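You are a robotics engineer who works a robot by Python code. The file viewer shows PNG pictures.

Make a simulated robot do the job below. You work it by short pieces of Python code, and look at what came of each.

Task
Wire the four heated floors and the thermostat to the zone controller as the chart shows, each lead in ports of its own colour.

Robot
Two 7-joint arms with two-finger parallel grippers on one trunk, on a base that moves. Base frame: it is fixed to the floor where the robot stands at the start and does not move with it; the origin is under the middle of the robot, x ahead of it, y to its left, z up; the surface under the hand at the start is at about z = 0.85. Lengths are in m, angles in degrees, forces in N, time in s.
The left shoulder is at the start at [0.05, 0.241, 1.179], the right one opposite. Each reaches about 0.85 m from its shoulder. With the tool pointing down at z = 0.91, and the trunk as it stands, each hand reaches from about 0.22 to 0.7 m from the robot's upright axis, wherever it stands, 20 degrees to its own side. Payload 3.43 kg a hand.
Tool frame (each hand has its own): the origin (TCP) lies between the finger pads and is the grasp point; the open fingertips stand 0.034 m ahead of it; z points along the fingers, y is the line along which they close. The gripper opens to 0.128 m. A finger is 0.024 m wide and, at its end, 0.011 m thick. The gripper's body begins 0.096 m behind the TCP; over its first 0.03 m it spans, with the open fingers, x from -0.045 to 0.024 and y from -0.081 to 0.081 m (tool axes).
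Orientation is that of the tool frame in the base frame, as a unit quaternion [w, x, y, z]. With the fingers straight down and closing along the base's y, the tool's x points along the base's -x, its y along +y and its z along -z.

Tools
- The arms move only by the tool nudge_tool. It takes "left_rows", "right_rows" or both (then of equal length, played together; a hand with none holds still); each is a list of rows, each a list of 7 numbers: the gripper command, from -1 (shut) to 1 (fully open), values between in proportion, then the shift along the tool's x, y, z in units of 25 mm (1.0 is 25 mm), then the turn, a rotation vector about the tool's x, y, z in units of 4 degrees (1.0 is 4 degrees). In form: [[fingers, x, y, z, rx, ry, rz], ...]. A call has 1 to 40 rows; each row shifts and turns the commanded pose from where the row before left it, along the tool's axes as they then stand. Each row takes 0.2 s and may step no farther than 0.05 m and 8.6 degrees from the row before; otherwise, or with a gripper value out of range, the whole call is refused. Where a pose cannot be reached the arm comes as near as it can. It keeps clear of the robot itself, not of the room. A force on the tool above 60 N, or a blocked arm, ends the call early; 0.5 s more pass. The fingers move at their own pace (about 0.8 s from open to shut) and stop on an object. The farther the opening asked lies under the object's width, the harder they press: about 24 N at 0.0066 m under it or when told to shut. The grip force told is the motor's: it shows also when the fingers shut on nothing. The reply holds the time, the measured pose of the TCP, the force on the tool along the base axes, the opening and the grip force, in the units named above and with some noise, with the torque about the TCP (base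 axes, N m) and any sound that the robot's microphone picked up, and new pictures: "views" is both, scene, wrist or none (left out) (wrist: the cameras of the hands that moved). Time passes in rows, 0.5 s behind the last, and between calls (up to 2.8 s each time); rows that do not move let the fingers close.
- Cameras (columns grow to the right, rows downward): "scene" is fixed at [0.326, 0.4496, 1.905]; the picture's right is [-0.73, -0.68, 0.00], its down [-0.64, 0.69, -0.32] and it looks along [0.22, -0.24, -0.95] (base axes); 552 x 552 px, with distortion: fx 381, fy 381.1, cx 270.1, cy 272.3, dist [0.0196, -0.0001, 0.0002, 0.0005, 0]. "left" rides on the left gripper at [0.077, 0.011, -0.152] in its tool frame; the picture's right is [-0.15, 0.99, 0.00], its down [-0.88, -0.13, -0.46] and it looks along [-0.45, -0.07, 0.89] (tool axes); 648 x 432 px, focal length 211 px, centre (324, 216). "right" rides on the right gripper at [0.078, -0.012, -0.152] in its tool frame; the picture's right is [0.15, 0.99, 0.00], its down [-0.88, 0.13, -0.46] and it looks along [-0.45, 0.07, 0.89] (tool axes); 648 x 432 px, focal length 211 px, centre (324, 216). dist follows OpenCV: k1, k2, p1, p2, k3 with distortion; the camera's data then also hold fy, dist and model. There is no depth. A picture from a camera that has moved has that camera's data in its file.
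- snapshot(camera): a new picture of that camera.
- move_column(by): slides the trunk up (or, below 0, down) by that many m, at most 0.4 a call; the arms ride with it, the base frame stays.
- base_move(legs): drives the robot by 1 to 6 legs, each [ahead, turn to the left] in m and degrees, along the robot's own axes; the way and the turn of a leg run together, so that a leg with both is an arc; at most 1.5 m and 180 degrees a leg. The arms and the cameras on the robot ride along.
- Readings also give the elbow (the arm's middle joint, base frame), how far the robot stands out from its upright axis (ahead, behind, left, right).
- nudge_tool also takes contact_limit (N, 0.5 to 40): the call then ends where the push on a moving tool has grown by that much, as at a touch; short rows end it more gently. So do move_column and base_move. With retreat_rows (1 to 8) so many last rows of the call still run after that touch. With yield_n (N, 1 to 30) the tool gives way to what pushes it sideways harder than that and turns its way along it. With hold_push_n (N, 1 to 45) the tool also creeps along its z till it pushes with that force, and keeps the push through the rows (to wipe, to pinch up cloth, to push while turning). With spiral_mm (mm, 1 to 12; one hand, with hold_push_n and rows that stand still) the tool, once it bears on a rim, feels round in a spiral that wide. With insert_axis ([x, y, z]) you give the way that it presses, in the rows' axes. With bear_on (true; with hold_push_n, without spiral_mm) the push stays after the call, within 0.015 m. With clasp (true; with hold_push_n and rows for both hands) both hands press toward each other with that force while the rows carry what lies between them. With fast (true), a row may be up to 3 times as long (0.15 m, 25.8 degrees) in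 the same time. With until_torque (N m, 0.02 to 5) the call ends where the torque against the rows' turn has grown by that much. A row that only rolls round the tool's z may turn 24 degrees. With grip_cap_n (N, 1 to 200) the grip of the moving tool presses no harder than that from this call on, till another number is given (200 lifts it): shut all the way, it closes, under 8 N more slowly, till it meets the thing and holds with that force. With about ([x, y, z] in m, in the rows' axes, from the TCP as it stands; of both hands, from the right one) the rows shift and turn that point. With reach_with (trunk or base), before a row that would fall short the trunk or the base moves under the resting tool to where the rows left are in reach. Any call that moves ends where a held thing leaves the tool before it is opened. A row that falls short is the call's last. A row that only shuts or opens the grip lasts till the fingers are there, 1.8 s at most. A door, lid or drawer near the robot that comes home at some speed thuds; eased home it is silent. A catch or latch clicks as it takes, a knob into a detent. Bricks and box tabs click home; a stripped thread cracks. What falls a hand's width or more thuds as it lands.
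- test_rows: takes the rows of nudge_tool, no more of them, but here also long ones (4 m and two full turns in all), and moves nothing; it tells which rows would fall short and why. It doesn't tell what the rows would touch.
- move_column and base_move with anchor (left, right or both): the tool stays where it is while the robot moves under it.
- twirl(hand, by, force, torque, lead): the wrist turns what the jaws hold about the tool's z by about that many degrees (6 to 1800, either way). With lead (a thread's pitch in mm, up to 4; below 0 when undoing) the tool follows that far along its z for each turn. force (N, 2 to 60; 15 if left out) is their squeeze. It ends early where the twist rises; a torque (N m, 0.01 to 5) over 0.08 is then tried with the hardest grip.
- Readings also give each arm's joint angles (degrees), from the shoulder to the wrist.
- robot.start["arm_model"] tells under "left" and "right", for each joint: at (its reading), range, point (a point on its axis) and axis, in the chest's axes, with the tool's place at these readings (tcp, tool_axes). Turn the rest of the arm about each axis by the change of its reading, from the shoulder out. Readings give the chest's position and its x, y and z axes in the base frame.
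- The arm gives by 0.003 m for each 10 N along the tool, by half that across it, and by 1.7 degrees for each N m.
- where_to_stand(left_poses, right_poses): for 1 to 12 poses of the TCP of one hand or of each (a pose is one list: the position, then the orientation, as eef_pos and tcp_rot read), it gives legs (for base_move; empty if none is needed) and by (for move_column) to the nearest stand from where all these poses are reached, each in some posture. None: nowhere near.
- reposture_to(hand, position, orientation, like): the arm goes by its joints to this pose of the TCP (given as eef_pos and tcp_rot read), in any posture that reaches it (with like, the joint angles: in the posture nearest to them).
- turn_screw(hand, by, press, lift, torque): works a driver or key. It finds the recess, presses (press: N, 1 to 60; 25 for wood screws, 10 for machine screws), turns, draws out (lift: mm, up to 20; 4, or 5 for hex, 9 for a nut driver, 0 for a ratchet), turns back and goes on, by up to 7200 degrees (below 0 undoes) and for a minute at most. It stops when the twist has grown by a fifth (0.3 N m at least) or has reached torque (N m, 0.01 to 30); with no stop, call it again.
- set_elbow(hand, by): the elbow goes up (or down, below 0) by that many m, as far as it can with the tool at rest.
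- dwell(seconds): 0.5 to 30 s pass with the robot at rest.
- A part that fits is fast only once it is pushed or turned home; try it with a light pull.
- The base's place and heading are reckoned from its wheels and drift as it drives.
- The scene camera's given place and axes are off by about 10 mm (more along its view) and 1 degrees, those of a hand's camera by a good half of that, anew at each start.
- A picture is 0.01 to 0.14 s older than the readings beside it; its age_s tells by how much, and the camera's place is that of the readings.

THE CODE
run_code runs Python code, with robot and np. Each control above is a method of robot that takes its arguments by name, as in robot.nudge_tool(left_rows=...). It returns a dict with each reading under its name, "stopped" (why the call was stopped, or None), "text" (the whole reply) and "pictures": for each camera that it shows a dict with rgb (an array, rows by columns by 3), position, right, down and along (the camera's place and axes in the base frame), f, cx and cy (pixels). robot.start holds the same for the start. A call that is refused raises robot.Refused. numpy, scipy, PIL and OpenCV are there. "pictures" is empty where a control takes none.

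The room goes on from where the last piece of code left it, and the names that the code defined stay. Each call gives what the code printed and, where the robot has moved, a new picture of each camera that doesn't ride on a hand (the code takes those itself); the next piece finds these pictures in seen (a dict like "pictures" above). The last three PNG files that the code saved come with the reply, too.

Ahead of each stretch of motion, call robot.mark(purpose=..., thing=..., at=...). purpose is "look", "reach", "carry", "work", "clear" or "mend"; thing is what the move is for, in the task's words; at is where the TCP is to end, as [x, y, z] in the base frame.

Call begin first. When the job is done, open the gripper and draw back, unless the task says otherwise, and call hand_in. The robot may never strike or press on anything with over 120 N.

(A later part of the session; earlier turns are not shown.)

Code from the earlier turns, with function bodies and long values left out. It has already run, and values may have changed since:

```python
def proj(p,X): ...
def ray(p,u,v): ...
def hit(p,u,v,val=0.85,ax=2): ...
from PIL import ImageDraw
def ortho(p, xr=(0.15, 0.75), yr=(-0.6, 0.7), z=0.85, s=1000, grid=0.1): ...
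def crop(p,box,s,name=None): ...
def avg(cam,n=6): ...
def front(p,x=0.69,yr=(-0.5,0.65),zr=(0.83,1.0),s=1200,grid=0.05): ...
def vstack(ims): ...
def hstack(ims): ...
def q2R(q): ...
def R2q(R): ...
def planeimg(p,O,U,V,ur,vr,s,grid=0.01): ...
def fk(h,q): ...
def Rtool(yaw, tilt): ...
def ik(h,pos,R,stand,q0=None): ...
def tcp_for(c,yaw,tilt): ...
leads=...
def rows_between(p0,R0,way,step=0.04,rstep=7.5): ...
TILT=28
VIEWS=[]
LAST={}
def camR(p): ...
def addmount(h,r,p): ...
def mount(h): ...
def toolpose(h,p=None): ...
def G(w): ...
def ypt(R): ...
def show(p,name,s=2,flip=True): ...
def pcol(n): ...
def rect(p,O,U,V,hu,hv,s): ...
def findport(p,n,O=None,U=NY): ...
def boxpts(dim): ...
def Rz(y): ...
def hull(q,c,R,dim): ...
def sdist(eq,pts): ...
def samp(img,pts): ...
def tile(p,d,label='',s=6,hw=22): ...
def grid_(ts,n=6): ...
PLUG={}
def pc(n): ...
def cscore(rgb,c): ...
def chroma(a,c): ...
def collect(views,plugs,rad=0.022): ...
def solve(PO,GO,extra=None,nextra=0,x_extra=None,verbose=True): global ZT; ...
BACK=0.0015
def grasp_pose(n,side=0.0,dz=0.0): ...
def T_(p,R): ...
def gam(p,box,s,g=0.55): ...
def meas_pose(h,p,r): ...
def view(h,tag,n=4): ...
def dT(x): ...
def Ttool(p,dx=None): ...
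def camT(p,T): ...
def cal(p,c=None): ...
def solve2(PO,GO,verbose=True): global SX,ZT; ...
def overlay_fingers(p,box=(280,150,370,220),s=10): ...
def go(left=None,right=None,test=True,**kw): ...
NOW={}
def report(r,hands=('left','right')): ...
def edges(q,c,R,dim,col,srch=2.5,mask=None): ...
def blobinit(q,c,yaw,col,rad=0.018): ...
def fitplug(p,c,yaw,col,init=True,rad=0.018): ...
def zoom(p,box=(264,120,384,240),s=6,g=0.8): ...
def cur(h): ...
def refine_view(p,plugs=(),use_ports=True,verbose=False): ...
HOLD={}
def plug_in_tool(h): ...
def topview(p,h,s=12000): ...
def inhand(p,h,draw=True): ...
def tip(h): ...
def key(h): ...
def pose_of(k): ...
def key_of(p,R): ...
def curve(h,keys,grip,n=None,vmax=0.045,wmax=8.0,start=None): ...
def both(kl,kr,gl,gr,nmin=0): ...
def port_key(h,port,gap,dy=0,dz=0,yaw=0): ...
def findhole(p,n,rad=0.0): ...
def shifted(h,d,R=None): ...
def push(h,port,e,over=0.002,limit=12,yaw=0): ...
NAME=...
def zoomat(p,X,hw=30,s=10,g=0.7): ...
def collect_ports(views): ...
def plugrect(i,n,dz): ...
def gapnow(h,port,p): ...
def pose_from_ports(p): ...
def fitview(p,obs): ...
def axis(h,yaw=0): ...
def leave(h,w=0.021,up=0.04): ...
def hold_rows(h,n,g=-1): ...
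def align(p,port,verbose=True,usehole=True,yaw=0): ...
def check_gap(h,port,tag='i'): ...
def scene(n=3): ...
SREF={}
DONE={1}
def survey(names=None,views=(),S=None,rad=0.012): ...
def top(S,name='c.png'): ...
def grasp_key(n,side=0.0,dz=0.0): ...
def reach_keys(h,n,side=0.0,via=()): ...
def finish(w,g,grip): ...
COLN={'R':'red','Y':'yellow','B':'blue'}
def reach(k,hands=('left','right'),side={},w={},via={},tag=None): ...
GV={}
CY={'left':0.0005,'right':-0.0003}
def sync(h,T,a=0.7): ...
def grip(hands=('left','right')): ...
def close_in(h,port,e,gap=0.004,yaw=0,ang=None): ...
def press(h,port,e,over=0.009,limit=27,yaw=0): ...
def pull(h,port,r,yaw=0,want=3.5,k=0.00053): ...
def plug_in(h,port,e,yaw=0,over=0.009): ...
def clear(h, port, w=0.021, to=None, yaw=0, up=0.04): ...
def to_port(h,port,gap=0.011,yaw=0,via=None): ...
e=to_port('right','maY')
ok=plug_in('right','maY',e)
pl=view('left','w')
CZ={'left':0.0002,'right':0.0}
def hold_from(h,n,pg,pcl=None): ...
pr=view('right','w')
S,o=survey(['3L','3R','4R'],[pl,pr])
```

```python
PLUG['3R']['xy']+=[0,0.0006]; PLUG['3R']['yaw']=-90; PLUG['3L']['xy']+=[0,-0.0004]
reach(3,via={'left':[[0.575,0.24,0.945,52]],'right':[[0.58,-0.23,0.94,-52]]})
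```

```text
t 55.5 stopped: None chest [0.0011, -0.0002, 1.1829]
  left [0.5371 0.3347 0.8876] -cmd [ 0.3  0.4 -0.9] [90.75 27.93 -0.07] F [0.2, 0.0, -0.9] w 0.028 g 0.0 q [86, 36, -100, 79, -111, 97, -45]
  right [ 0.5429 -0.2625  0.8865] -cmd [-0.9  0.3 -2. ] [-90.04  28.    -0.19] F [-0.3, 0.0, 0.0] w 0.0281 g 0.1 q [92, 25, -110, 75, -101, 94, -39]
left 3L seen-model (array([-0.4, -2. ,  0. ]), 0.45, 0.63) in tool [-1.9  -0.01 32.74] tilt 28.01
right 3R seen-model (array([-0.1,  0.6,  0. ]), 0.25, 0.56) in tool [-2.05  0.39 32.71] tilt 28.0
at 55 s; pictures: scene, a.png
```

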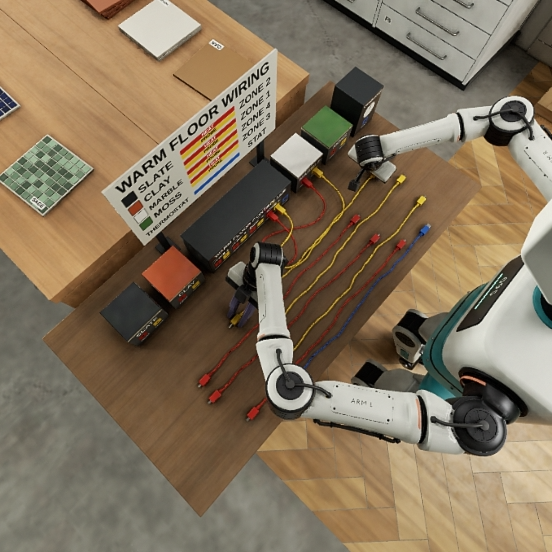

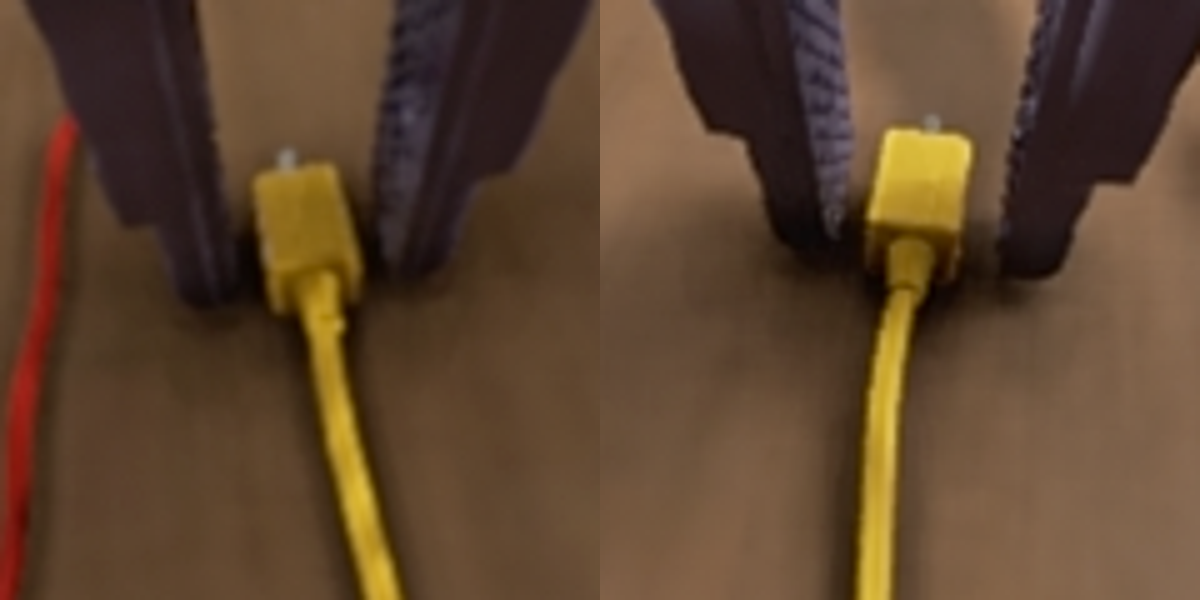

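```python
grip()
kl=port_key('left','z3Y',0.012); kr=port_key('right','moY',0.012)
robot.mark(purpose='carry',thing='yellow lead to ZONE 3 PROBE and MOSS PROBE',at=pose_of(kl)[0].round(3).tolist())
w=both([[0.537,0.347,0.895,84],[0.545,0.25,0.94,40],kl+[-0.025,0.012,0.03,4,0],kl],[[0.545,-0.281,0.885,-86],[0.575,-0.282,0.91,-42],kr+[-0.012,0,0.006,-4,0],kr],-1,-1); print(len(w['left']))
go(**w)
def look2(pL,pR,yaw=0):
    global pl,pr
    pl=view('left','p'); pr=view('right','p'); eL,_,I1=align(pl,pL,usehole=False,yaw=yaw); eR,_,I2=align(pr,pR,yaw=yaw); hstack([I1,I2]).save('a.png'); show(pl,'b.png'); show(pr,'c.png'); return eL,eR
eL,eR=look2('z3Y','moY')
```

```text
t 56.2 stopped: None chest [0.001, -0.0002, 1.1829]
  left [0.5371 0.3348 0.8876] -cmd [ 0.3  0.4 -0.9] [90.74 27.93 -0.07] F [-0.3, -0.7, 0.5] w 0.015 g 23.8 q [86, 36, -100, 79, -111, 97, -45]
  right [ 0.5429 -0.2625  0.8865] -cmd [-0.9  0.3 -2. ] [-90.04  28.    -0.18] F [0.1, 0.1, 0.4] w 0.0152 g 24.3 q [92, 25, -110, 75, -101, 94, -39]
16
t 59.9 stopped: None chest [0.0007, 0.0009, 1.1843]
  left [0.626  0.0998 0.9173] -cmd [ 2.3 -0.5 -1.4] [ 0.02 28.08  0.33] F [0.7, 0.2, 0.3] w 0.015 g 24.3 q [89, 23, -99, 81, -116, 68, -114]
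  right [ 0.624  -0.2797  0.919 ] -cmd [-0.   0.5  0.2] [-0.18 28.04  0.03] F [-0.3, 0.9, -0.3] w 0.0152 g 24.3 q [98, 46, -112, 88, -106, 54, -130]
left z3Y seen ['clY', 'z1R', 'z1Y', 'z2R', 'z2Y', 'stat', 'moR', 'moY'] hole off [ 0.    0.2  -0.11] dx [ 0.2   0.12 -0.07  0.78  0.04 -0.68] 
  pin-hole mm [-9.08 -0.18 -1.41] yaw,pitch,roll [ 0.03 -0.07  0.27]
right moY seen ['stat', 'th'] hole off [ 0.    0.03 -0.2 ] dx [ 0.52  0.24  0.41 -0.49  0.19  0.42] 
  pin-hole mm [-11.53   0.64  -0.38] yaw,pitch,roll [-0.18 -0.03  0.06]
at 60 s; pictures: scene, a.png, b.png, c.png
```

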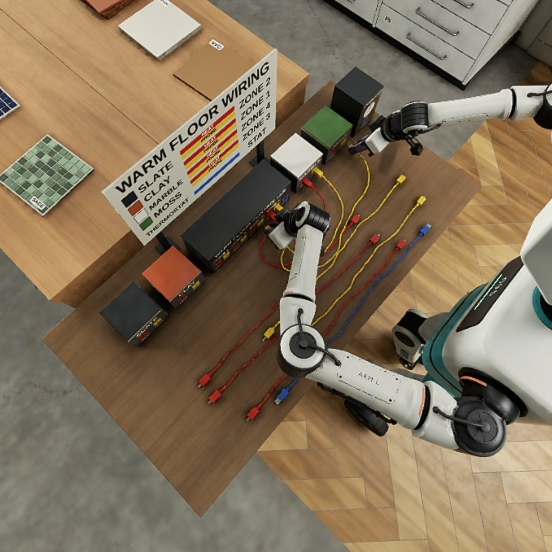

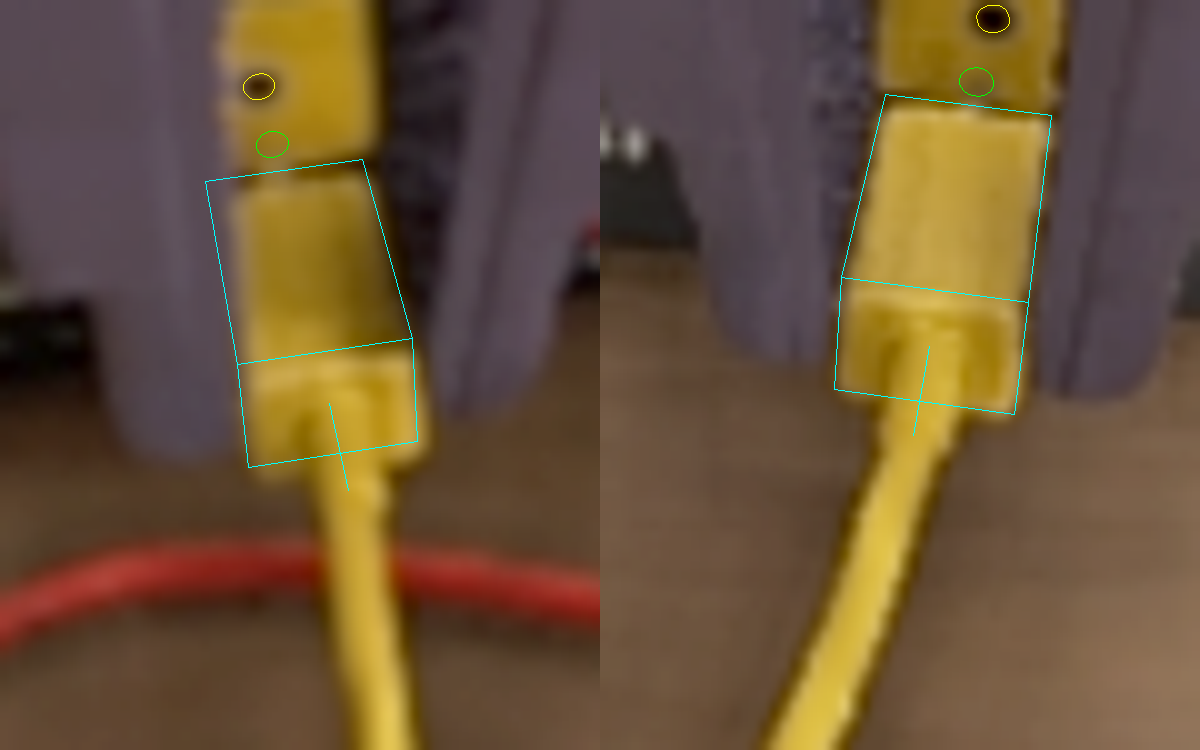

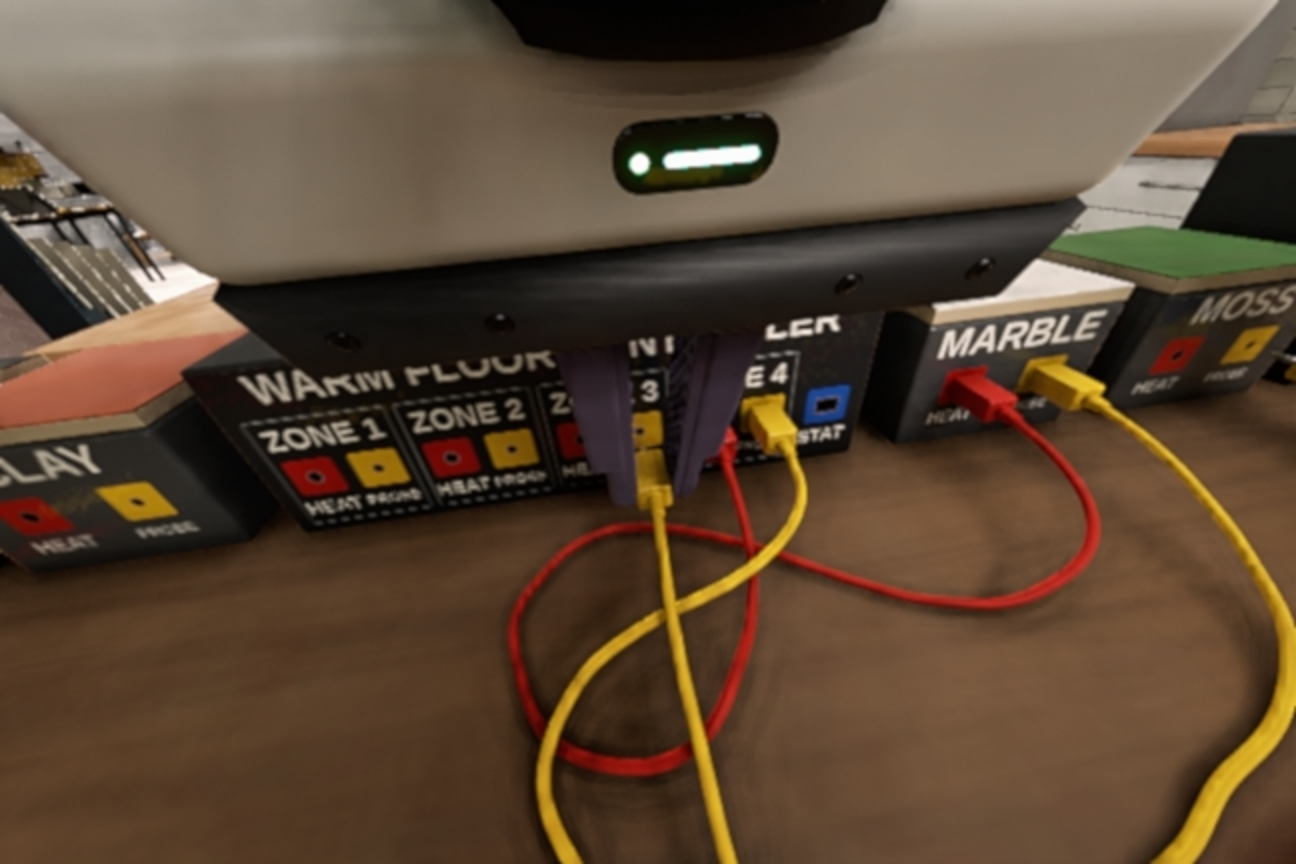

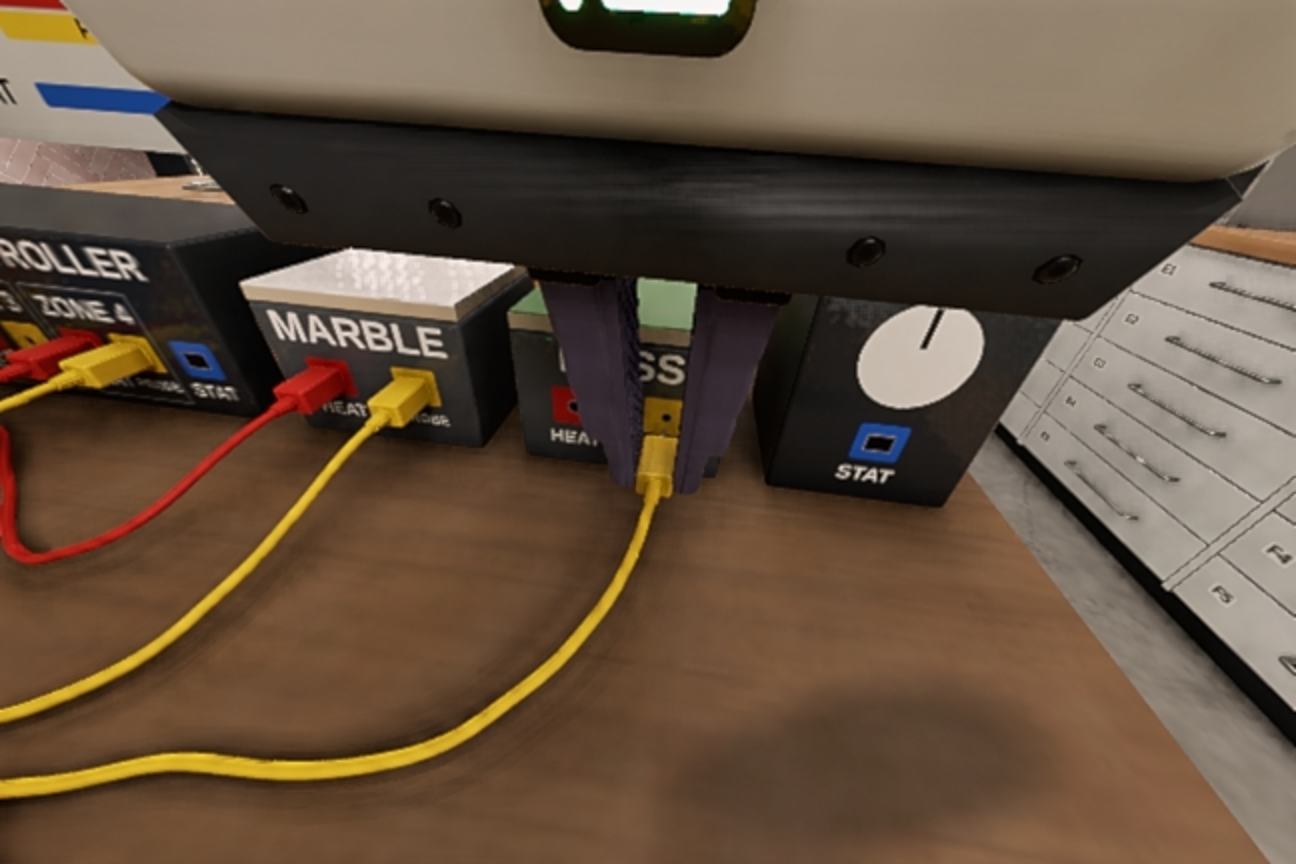

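```python
def tweak(h,along=0,lat=0,up=0): HOLD[h]['c']=HOLD[h]['c']+plug_in_tool(h)[:3,:3]@np.array([along,lat,up])/1000
tweak('left',-0.9,-0.2,-0.4); tweak('right',-0.6,0,-0.1)
eL,_,I=align(pl,'z3Y',usehole=False)
ok=plug_in('left','z3Y',eL); print(ok); a=zoom(VIEWS[-1])
pr=view('right','p'); eR,_,I=align(pr,'moY'); hstack([a,I]).save('a.png')
```

```text
left z3Y seen ['clY', 'z1R', 'z1Y', 'z2R', 'z2Y', 'stat', 'moR', 'moY'] hole off [ 0.    0.2  -0.11] dx [ 0.2   0.12 -0.07  0.78  0.04 -0.68] 
  pin-hole mm [-9.98 -0.38 -1.81] yaw,pitch,roll [ 0.03 -0.07  0.27]
t 62.1 stopped: None chest [-0.0016, -0.0006, 1.1816]
  >> heard: snap
  left [0.6496 0.0998 0.9209] -cmd [-6.3 -0.8  0.3] [ 0.16 27.12  0.37] F [-16.9, 2.8, 4.1] w 0.015 g 24.2 q [88, 19, -98, 72, -112, 67, -121]
  plug face - port mm [ 0.18 -0.07  0.91]
t 63.4 stopped: None chest [0.0006, 0.0011, 1.1825]
  left [0.6495 0.1013 0.9212] -cmd [4.4 0.7 0.6] [-0.   28.42  0.28] F [3.9, 0.6, -0.3] w 0.015 g 23.8 q [88, 20, -98, 75, -114, 66, -118]
  mean force [3.81, 0.23, 0.14]
  plug face - port mm [-0.02  0.03  0.82]
True
right moY seen ['stat', 'th'] hole off [ 0.    0.14 -0.28] dx [ 0.33  0.1   0.26 -0.66  0.12  0.15] 
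  pin-hole mm [-11.78   0.43  -0.83] yaw,pitch,roll [-0.35  0.    0.04]
at 63 s; pictures: scene, a.png
```

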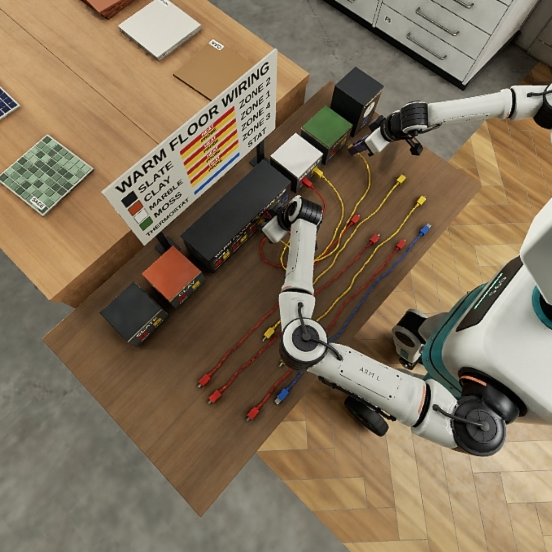

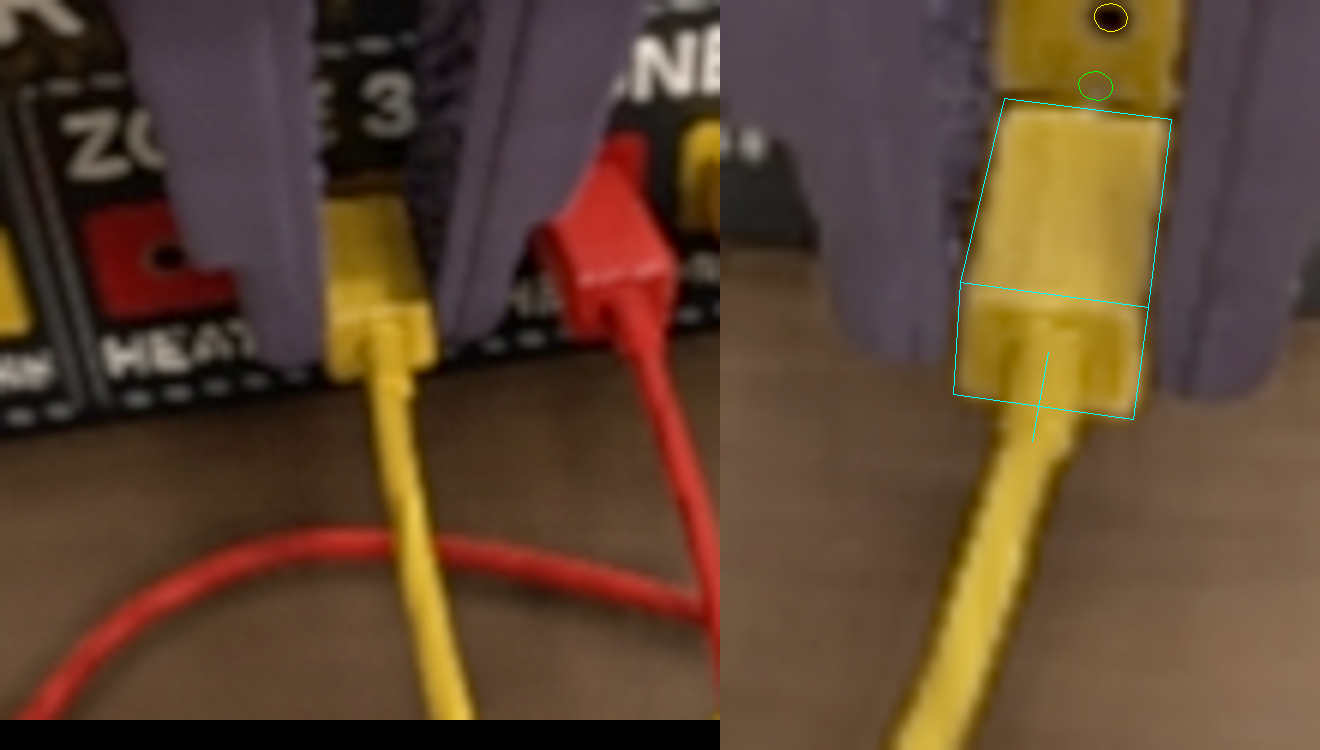

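```python
CZ['left']=-0.0006; CY['left']=0.0004
clear('left','z3Y',to=[-0.03,0.08,0.02,14])
pr=view('right','p'); eR,_,I=align(pr,'moY')
ok=plug_in('right','moY',eR); print(ok); zoom(VIEWS[-1]).save('a.png')
pl=view('left','w'); fitview(pl,pose_from_ports(pl)); DONE.add(3); S,o=survey(None,[pl]); top(S)
```

```text
t 65.1 stopped: None chest [-0.0003, -0.0, 1.1831]
  left [0.5997 0.1785 0.9769] -cmd [1.7 1.8 1. ] [14.18 28.18 -0.23] F [0.3, -0.1, 0.3] w 0.028 g 0.1 q [95, 34, -97, 93, -113, 78, -103]
right moY seen ['stat', 'th'] hole off [ 0.    0.23 -0.26] dx [-0.19 -0.86  0.17 -0.56 -0.01  1.61] 
  pin-hole mm [-12.32   0.5   -0.49] yaw,pitch,roll [-0.33 -0.16  0.03]
t 67.3 stopped: None chest [-0.0022, 0.0004, 1.1835]
  >> heard: snap
  right [ 0.6486 -0.2807  0.9201] -cmd [-10.1   0.    0.8] [-0.2  26.74  0.02] F [-20.3, -0.7, 6.0] w 0.0152 g 24.4 q [96, 41, -110, 78, -100, 55, -137]
  plug face - port mm [-0.87  0.03  0.43]
t 68.7 stopped: None chest [0.0005, -0.0005, 1.1832]
  right [ 0.6479 -0.2801  0.9192] -cmd [ 1.9  0.5 -0.1] [-0.2  28.38  0.06] F [6.1, -0.3, -0.6] w 0.0152 g 23.8 q [96, 43, -111, 81, -103, 53, -134]
  mean force [5.51, -0.02, -0.78]
  plug face - port mm [-1.03  0.06  0.15]
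True
4L | scene [-0.1 -0. ] 0deg rms 0.23 cov 0.70 | left -
4R | scene [ 0.5 -0.5] 1deg rms 0.28 cov 0.64 | left -
5L | scene [-0.2 12.6] 4deg rms 0.80 cov 0.61 | left -
5R | scene [-0.1 -0.7] 1deg rms 0.25 cov 0.66 | left -
6L | scene [-0.1  0.1] 0deg rms 0.27 cov 0.70 | left -
6R | scene [0.6 0.6] -0deg rms 0.40 cov 0.66 | left -
7L | scene - | left -
7R | scene [-0.2  0.3] -1deg rms 0.22 cov 0.68 | left -
8L | scene [-0.1 -0.2] 1deg rms 0.31 cov 0.70 | left -
8R | scene [0.1 1.9] -0deg rms 0.31 cov 0.65 | left -
9L | scene - | left -
9R | scene [0.3 4. ] 2deg rms 0.11 cov 0.49 | left -
at 69 s; pictures: scene, a.png, c.png
```

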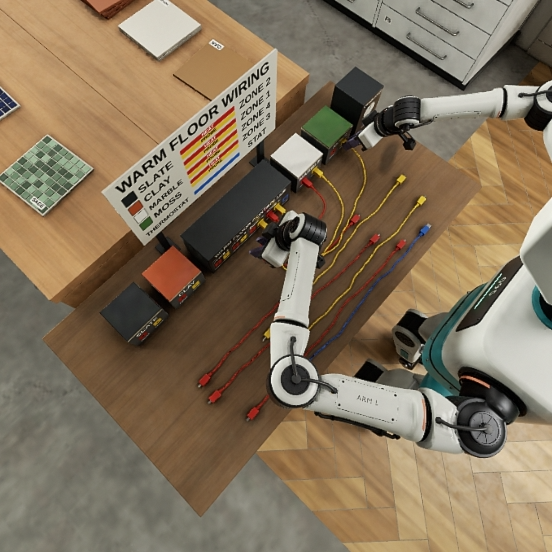

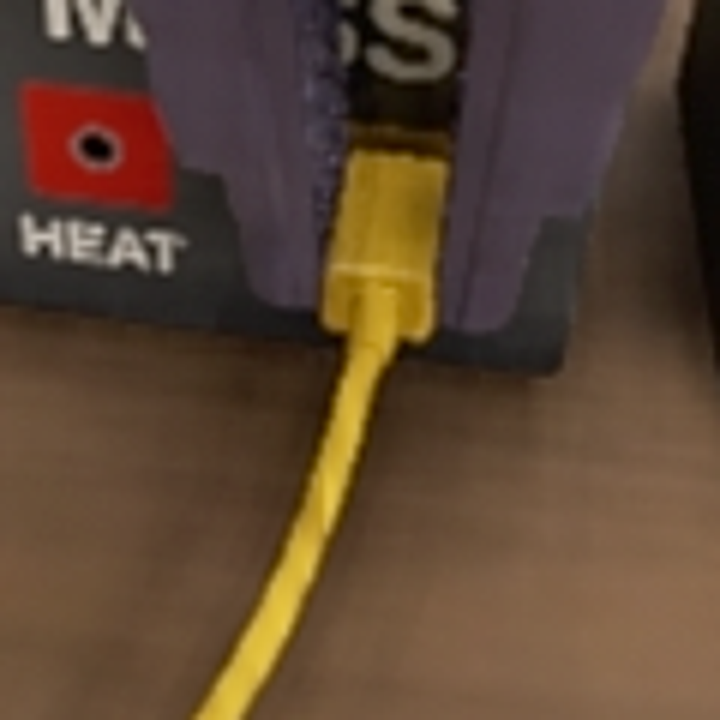

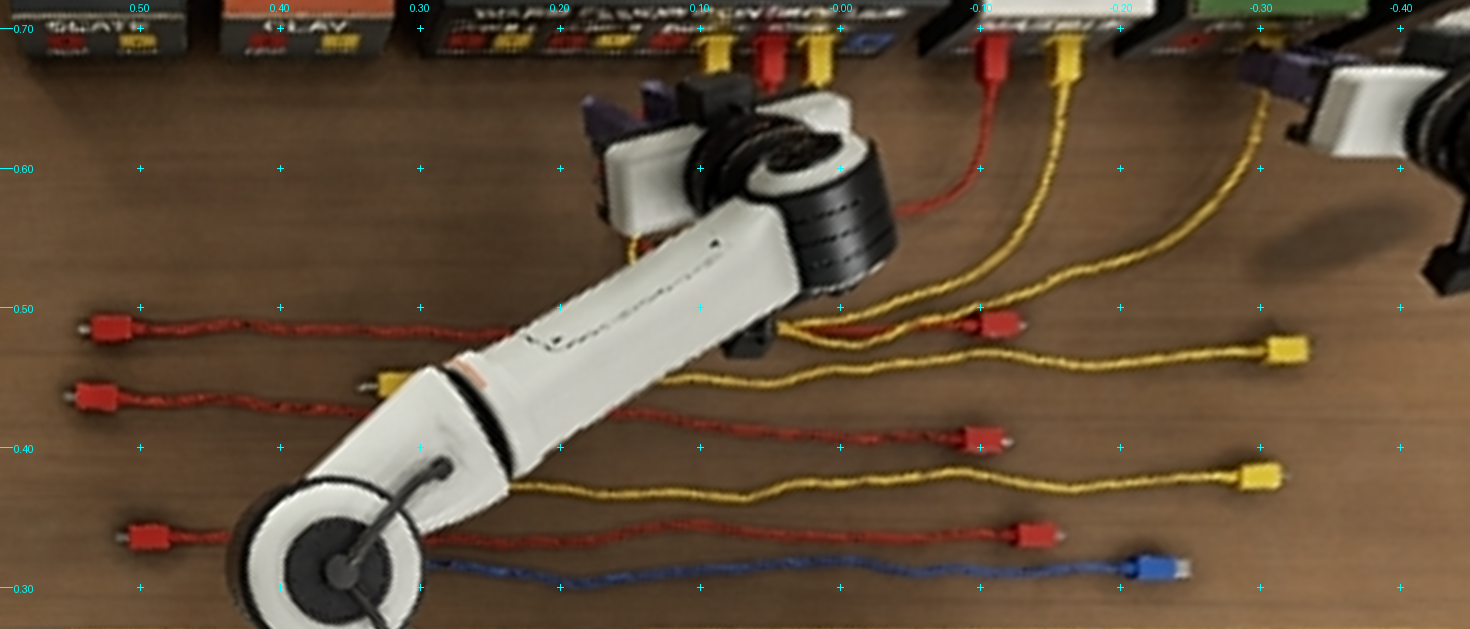

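```python
clear('right','moY',to=[-0.035,0.02,0.015,-15])
def hover(k,hands=('left','right'),side={},w={},via={},hz=0.035):
    KS={};GR={}
    for h in hands:
        g=grasp_key(f'{k}{h[0].upper()}',side.get(h,0)); KS[h]=list(via.get(h,()))+[g+[0,0,hz+0.03,0,0]-0.008*np.r_[Rz(g[3])[:,0],0,0],g+[0,0,hz,0,0]]; GR[h]=G(w.get(h,0.028))
    n=max(len(curve(h,KS[h],GR[h])) for h in hands)
    robot.mark(purpose='reach',thing=f"{COLN[leads[k][0]]} lead's "+('plugs' if len(hands)>1 else hands[0]+' plug'),at=grasp_pose(f'{k}{hands[0][0].upper()}')[0].round(3).tolist())
    go(**{h:curve(h,KS[h],GR[h],n) for h in hands})
    ims=[]
    for h in hands:
        n=f'{k}{h[0].upper()}'; p=view(h,f'h{k}'); fitview(p,pose_from_ports(p)); HV[h]=p; survey([n],[p]); ims+=[zoom(p,s=4),site(p,n,side.get(h,0),w.get(h,0.028))]
    grid_(ims,2).save('a.png')
def site(p,n,side=0,w=0.028,z=0.8545):
    F=Rz(PLUG[n]['yaw']); c=np.r_[PLUG[n]['xy'],z]; s=6000
    im=planeimg(cal(p),c,-F[:,1],-F[:,0],(-0.04,0.04),(-0.04,0.04),s); D=ImageDraw.Draw(im)
    for sg in(-1,1):
        u=sorted([(0.04-side+sg*w/2)*s,(0.04-side+sg*(w/2+0.011))*s]); D.rectangle([u[0],(0.04+BACK-0.0106)*s,u[1],(0.04+BACK+0.0106)*s],outline='lime')
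    return im
HV={}
hover(4,via={'left':[[0.545,0.35,0.96,52]],'right':[[0.55,-0.19,0.96,-52]]},w={'right':0.023})
```

```text
t 70.2 stopped: None chest [0.0001, 0.0001, 1.1818]
  right [ 0.5934 -0.2556  0.9705] -cmd [-1.   0.9  0.9] [-15.15  28.34   0.07] F [-0.6, 0.2, 0.1] w 0.028 g 0.1 q [106, 43, -112, 96, -108, 68, -106]
t 73.9 stopped: None chest [0.0004, 0.0004, 1.1819]
  left [0.4837 0.5024 0.9242] -cmd [-1.2 -1.   0.7] [89.77 28.35  0.05] F [-0.1, 0.6, 0.0] w 0.028 g 0.0 q [91, 62, -101, 89, -114, 93, -62]
  right [ 0.4879 -0.0939  0.9243] -cmd [-0.2 -0.1  0.8] [-89.67  28.15  -0.37] F [0.1, -1.3, -0.1] w 0.0231 g 0.0 q [98, 3, -112, 74, -86, 98, -22]
4L | scene [0. 0.] -2deg rms 0.22 cov 0.41 | left [-0.3 -0.7] -2deg rms 0.52 cov 0.77
4R | scene - | right [-0.9  0.1] 1deg rms 0.33 cov 0.72
at 74 s; pictures: scene, a.png
```

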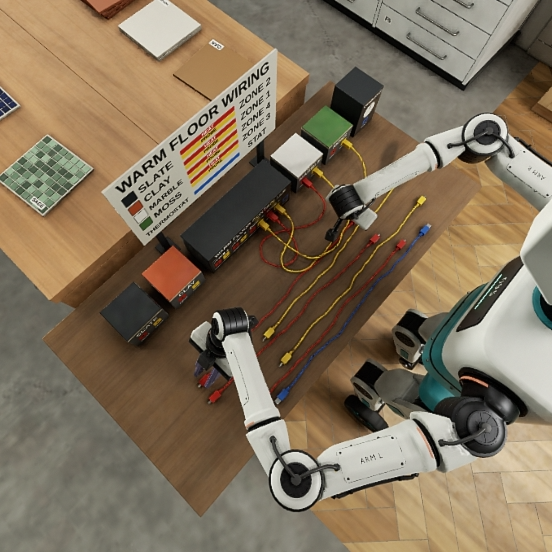

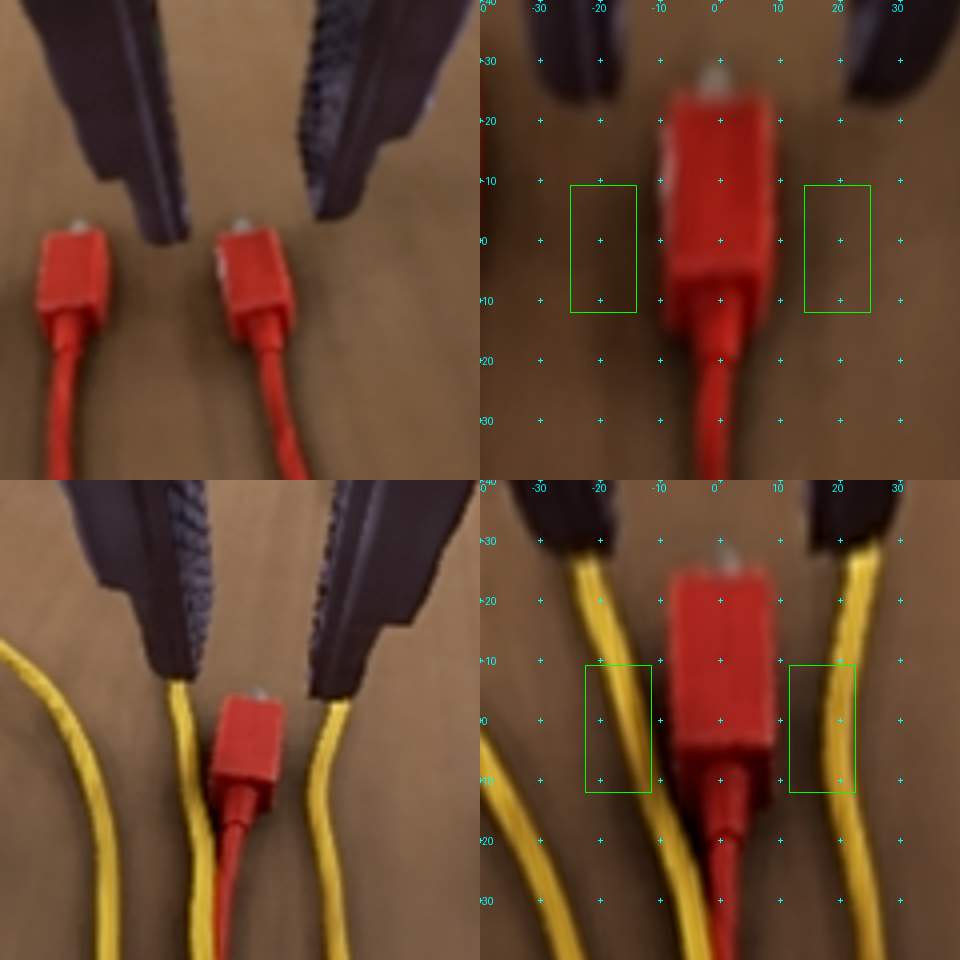

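```python
PLUG['4R']['xy']+=[-0.0007,0]
def descend(k,hands=('left','right'),side={},w={},dz={},fwd={},**kw):
    rows={}
    for h in hands:
        n=f'{k}{h[0].upper()}'; sync(h,Ttool(HV[h]),0.7); p,R=grasp_pose(n,side.get(h,0),dz.get(h,0)); p=p+Rz(PLUG[n]['yaw'])[:,0]*fwd.get(h,0); g=G(w.get(h,0.028))
        rows[h]=[(p+[0,0,0.008],R,g,2),(p,R,g,2)]
    go(**rows,**kw); ims=[]
    for h in hands:
        p=view(h,f'g{k}'); fitview(p,pose_from_ports(p)); GV[h]=p; hold_from(h,f'{k}{h[0].upper()}',p); ims.append(zoom(p,s=5))
    hstack(ims).save('a.png')
descend(4,w={'right':0.023},dz={'right':0.0006,'left':-0.0005},fwd={'right':0.0012},contact_limit=6)
```

```text
t 75.9 stopped: None chest [0.0003, 0.0004, 1.1819]
  left [0.4857 0.5036 0.8895] -cmd [0.7 0.2 1.5] [89.75 28.32  0.02] F [0.0, 0.6, -0.5] w 0.028 g 0.1 q [88, 61, -102, 88, -116, 89, -60]
  right [ 0.4879 -0.0955  0.8895] -cmd [ 0.5 -0.4  0.4] [-90.22  27.68   0.03] F [0.2, -0.4, 1.5] w 0.0231 g 0.0 q [95, 3, -113, 73, -89, 95, -21]
left 4L seen-model (array([-0.6, -1. ,  0. ]), 0.75, 0.75) in tool [-1.34  0.42 34.38] tilt 28.32
right 4R seen-model (array([ 0.6, -0.2,  0. ]), 0.35, 0.6) in tool [-0.07 -0.11 34.25] tilt 27.67
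at 76 s; pictures: scene, a.png
```

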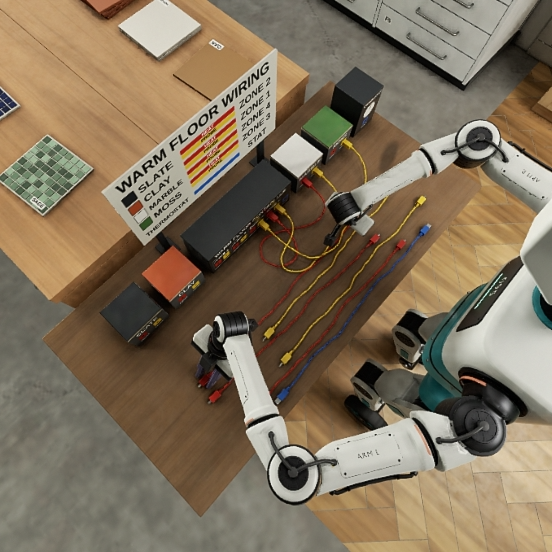

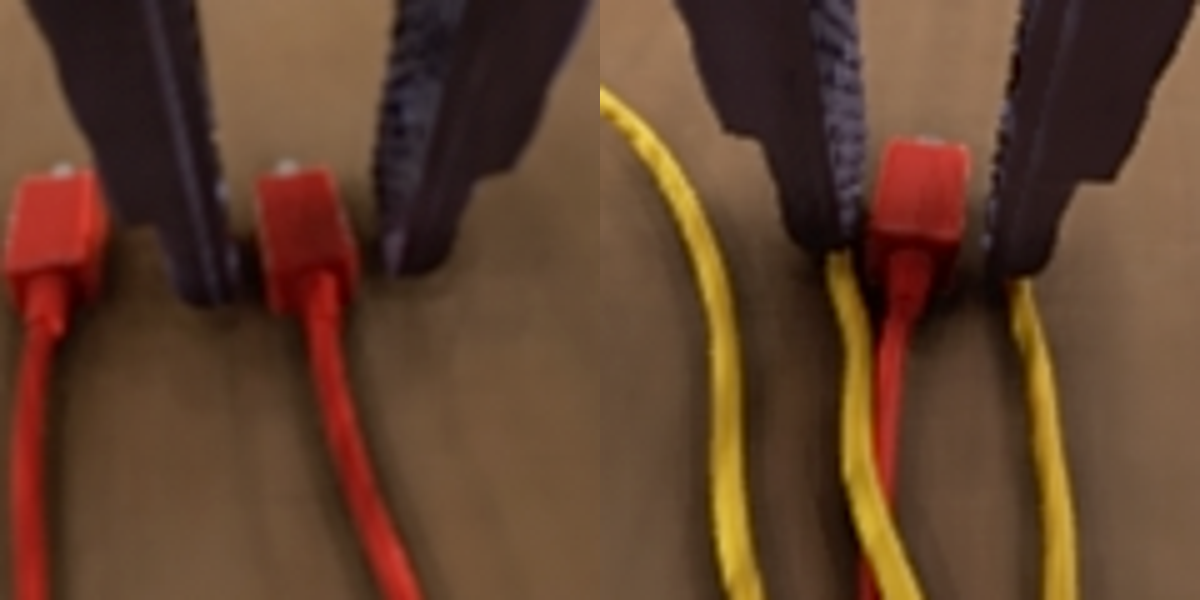

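```python
grip()
```

```text
t 76.7 stopped: None chest [0.0004, 0.0004, 1.1819]
  left [0.4855 0.5039 0.8892] -cmd [0.5 0.5 1.2] [89.75 28.32  0.02] F [0.3, -0.1, 0.5] w 0.0148 g 24.2 q [88, 61, -102, 88, -116, 89, -60]
  right [ 0.4878 -0.0954  0.8896] -cmd [ 0.4 -0.3  0.5] [-90.22  27.7    0.03] F [-0.3, 0.1, 0.2] w 0.0154 g 24.0 q [95, 3, -113, 73, -89, 95, -21]
at 77 s; pictures: scene, a.png
```

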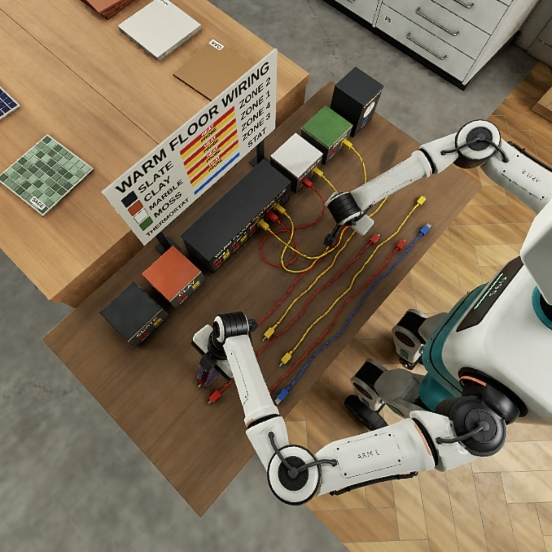

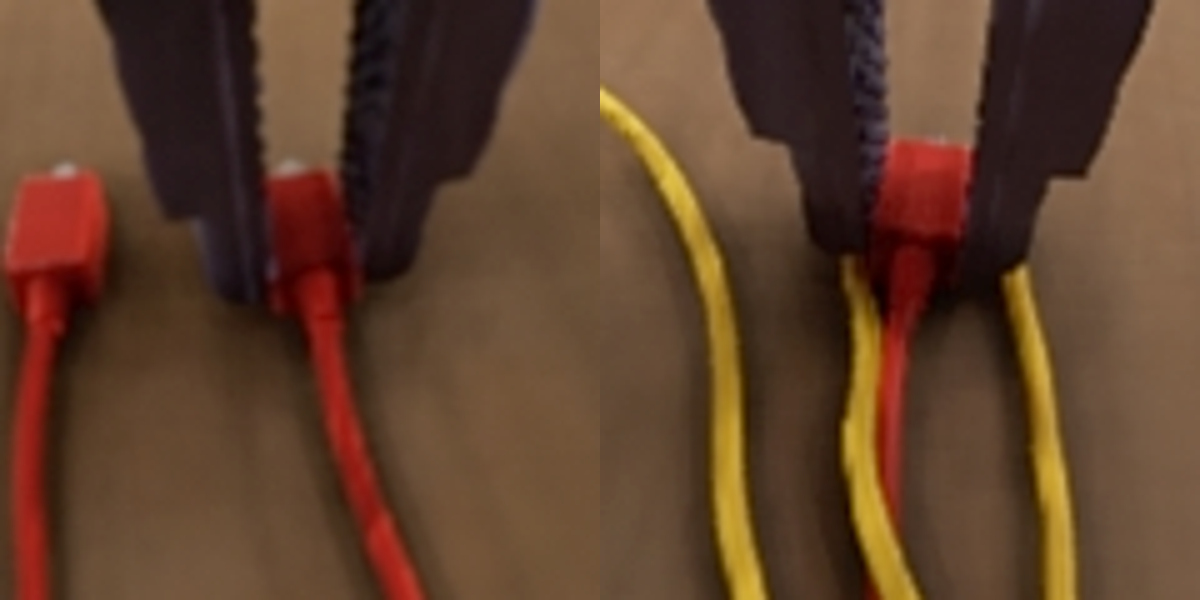

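```python
kl=port_key('left','z3R',0.012); kr=port_key('right','moR',0.012)
robot.mark(purpose='carry',thing='red lead to ZONE 3 HEAT and MOSS HEAT',at=pose_of(kl)[0].round(3).tolist())
w=both([[0.485,0.515,0.88,89],[0.487,0.47,0.91,76]],[[0.487,-0.113,0.875,-90],[0.495,-0.145,0.895,-78]],-1,-1,nmin=4); print(len(w['left']))
go(**w)
pr=view('right','l'); hstack([zoom(HOLD['right']['pic'],s=5),zoom(pr,s=5)]).save('a.png'); show(pr,'b.png')
```

```text
4
t 78.0 stopped: None chest [0.0004, 0.0006, 1.1819]
  left [0.484  0.4554 0.942 ] -cmd [0.9 0.9 2. ] [76.04 27.92 -0.23] F [0.1, -0.4, -0.2] w 0.0149 g 23.7 q [93, 64, -99, 100, -116, 94, -66]
  right [ 0.4917 -0.1279  0.9246] -cmd [ 0.1  1.5 -0.4] [-78.13  28.24  -0.26] F [0.2, 0.3, -0.6] w 0.0154 g 24.2 q [100, 10, -113, 85, -92, 95, -30]
at 78 s; pictures: scene, a.png, b.png
```

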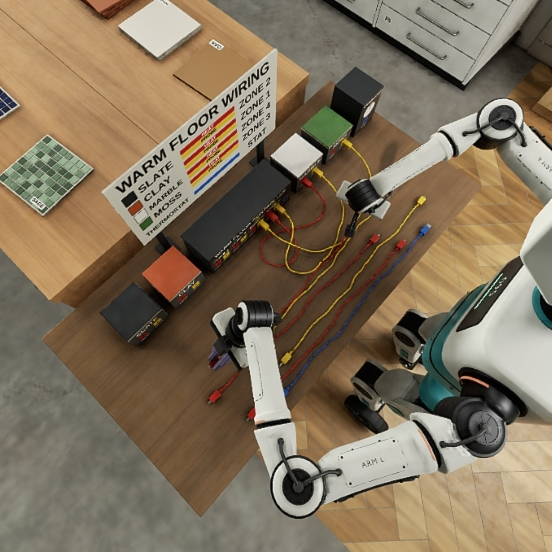

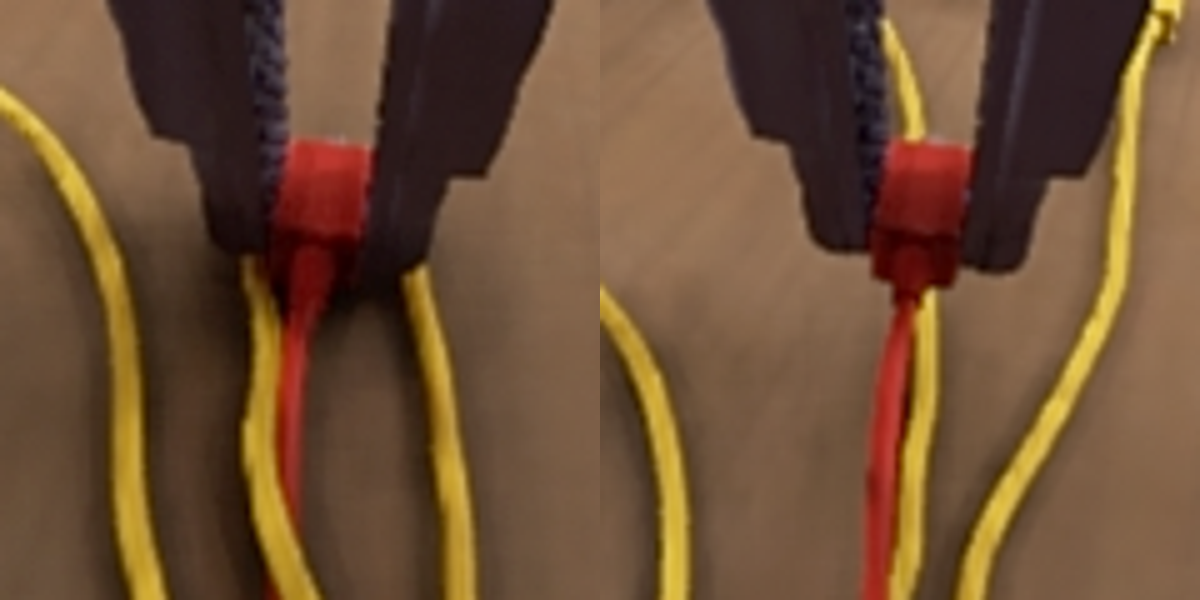

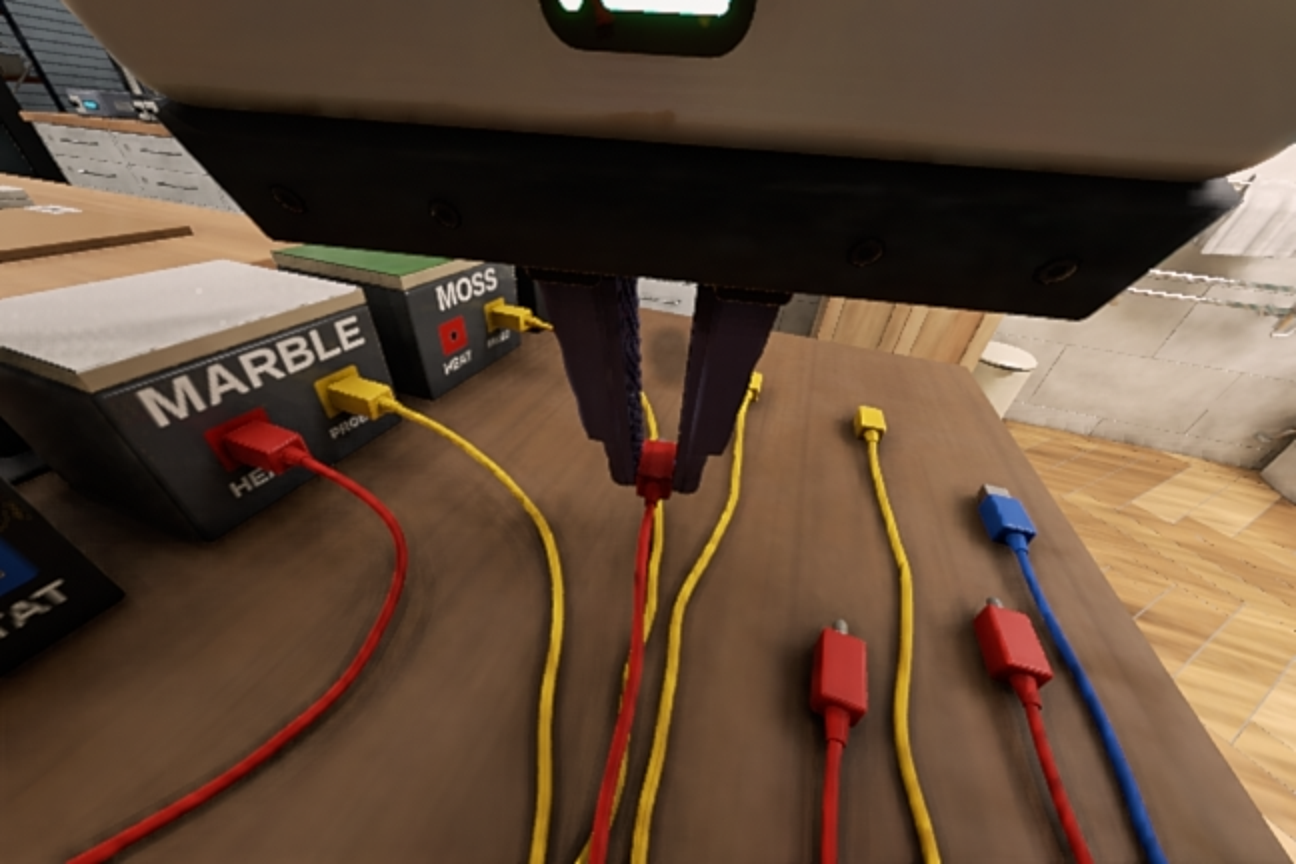

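```python
w=both([[0.545,0.30,0.945,38],kl+[-0.025,0.014,0.026,4,0],kl],[[0.555,-0.205,0.92,-40],kr+[-0.014,0.002,0.008,-4,0],kr],-1,-1); print(len(w['left']))
go(**w)
eL,eR=look2('z3R','moR')
```

```text
13
t 81.1 stopped: None chest [-0.0002, 0.0001, 1.1835]
  left [0.6274 0.1335 0.9239] -cmd [0.7 1.  2.8] [ 0.01 28.56 -0.48] F [-0.6, -0.1, -0.7] w 0.015 g 23.8 q [89, 28, -98, 84, -116, 67, -117]
  right [ 0.628  -0.2305  0.9219] -cmd [-0.6 -0.3  0.5] [-0.06 27.67 -0.15] F [0.2, 1.4, -0.5] w 0.0154 g 23.8 q [101, 38, -116, 86, -104, 54, -124]
left z3R seen ['clR', 'clY', 'z1R', 'z1Y', 'z2R', 'stat'] hole off [0.   0.27 0.  ] dx [-0.08 -1.02  1.61 -3.4   0.1  -0.94] 
  pin-hole mm [-10.04  -0.09   1.6 ] yaw,pitch,roll [ 0.15 -0.23 -0.34]
right moR seen ['stat', 'th'] hole off [ 0.   -0.12 -0.16] dx [ 0.2  -0.47  1.42  0.46  0.19  1.82] 
  pin-hole mm [-11.84  -1.    -0.86] yaw,pitch,roll [-0.17  0.02 -0.12]
at 81 s; pictures: scene, a.png, b.png, c.png
```

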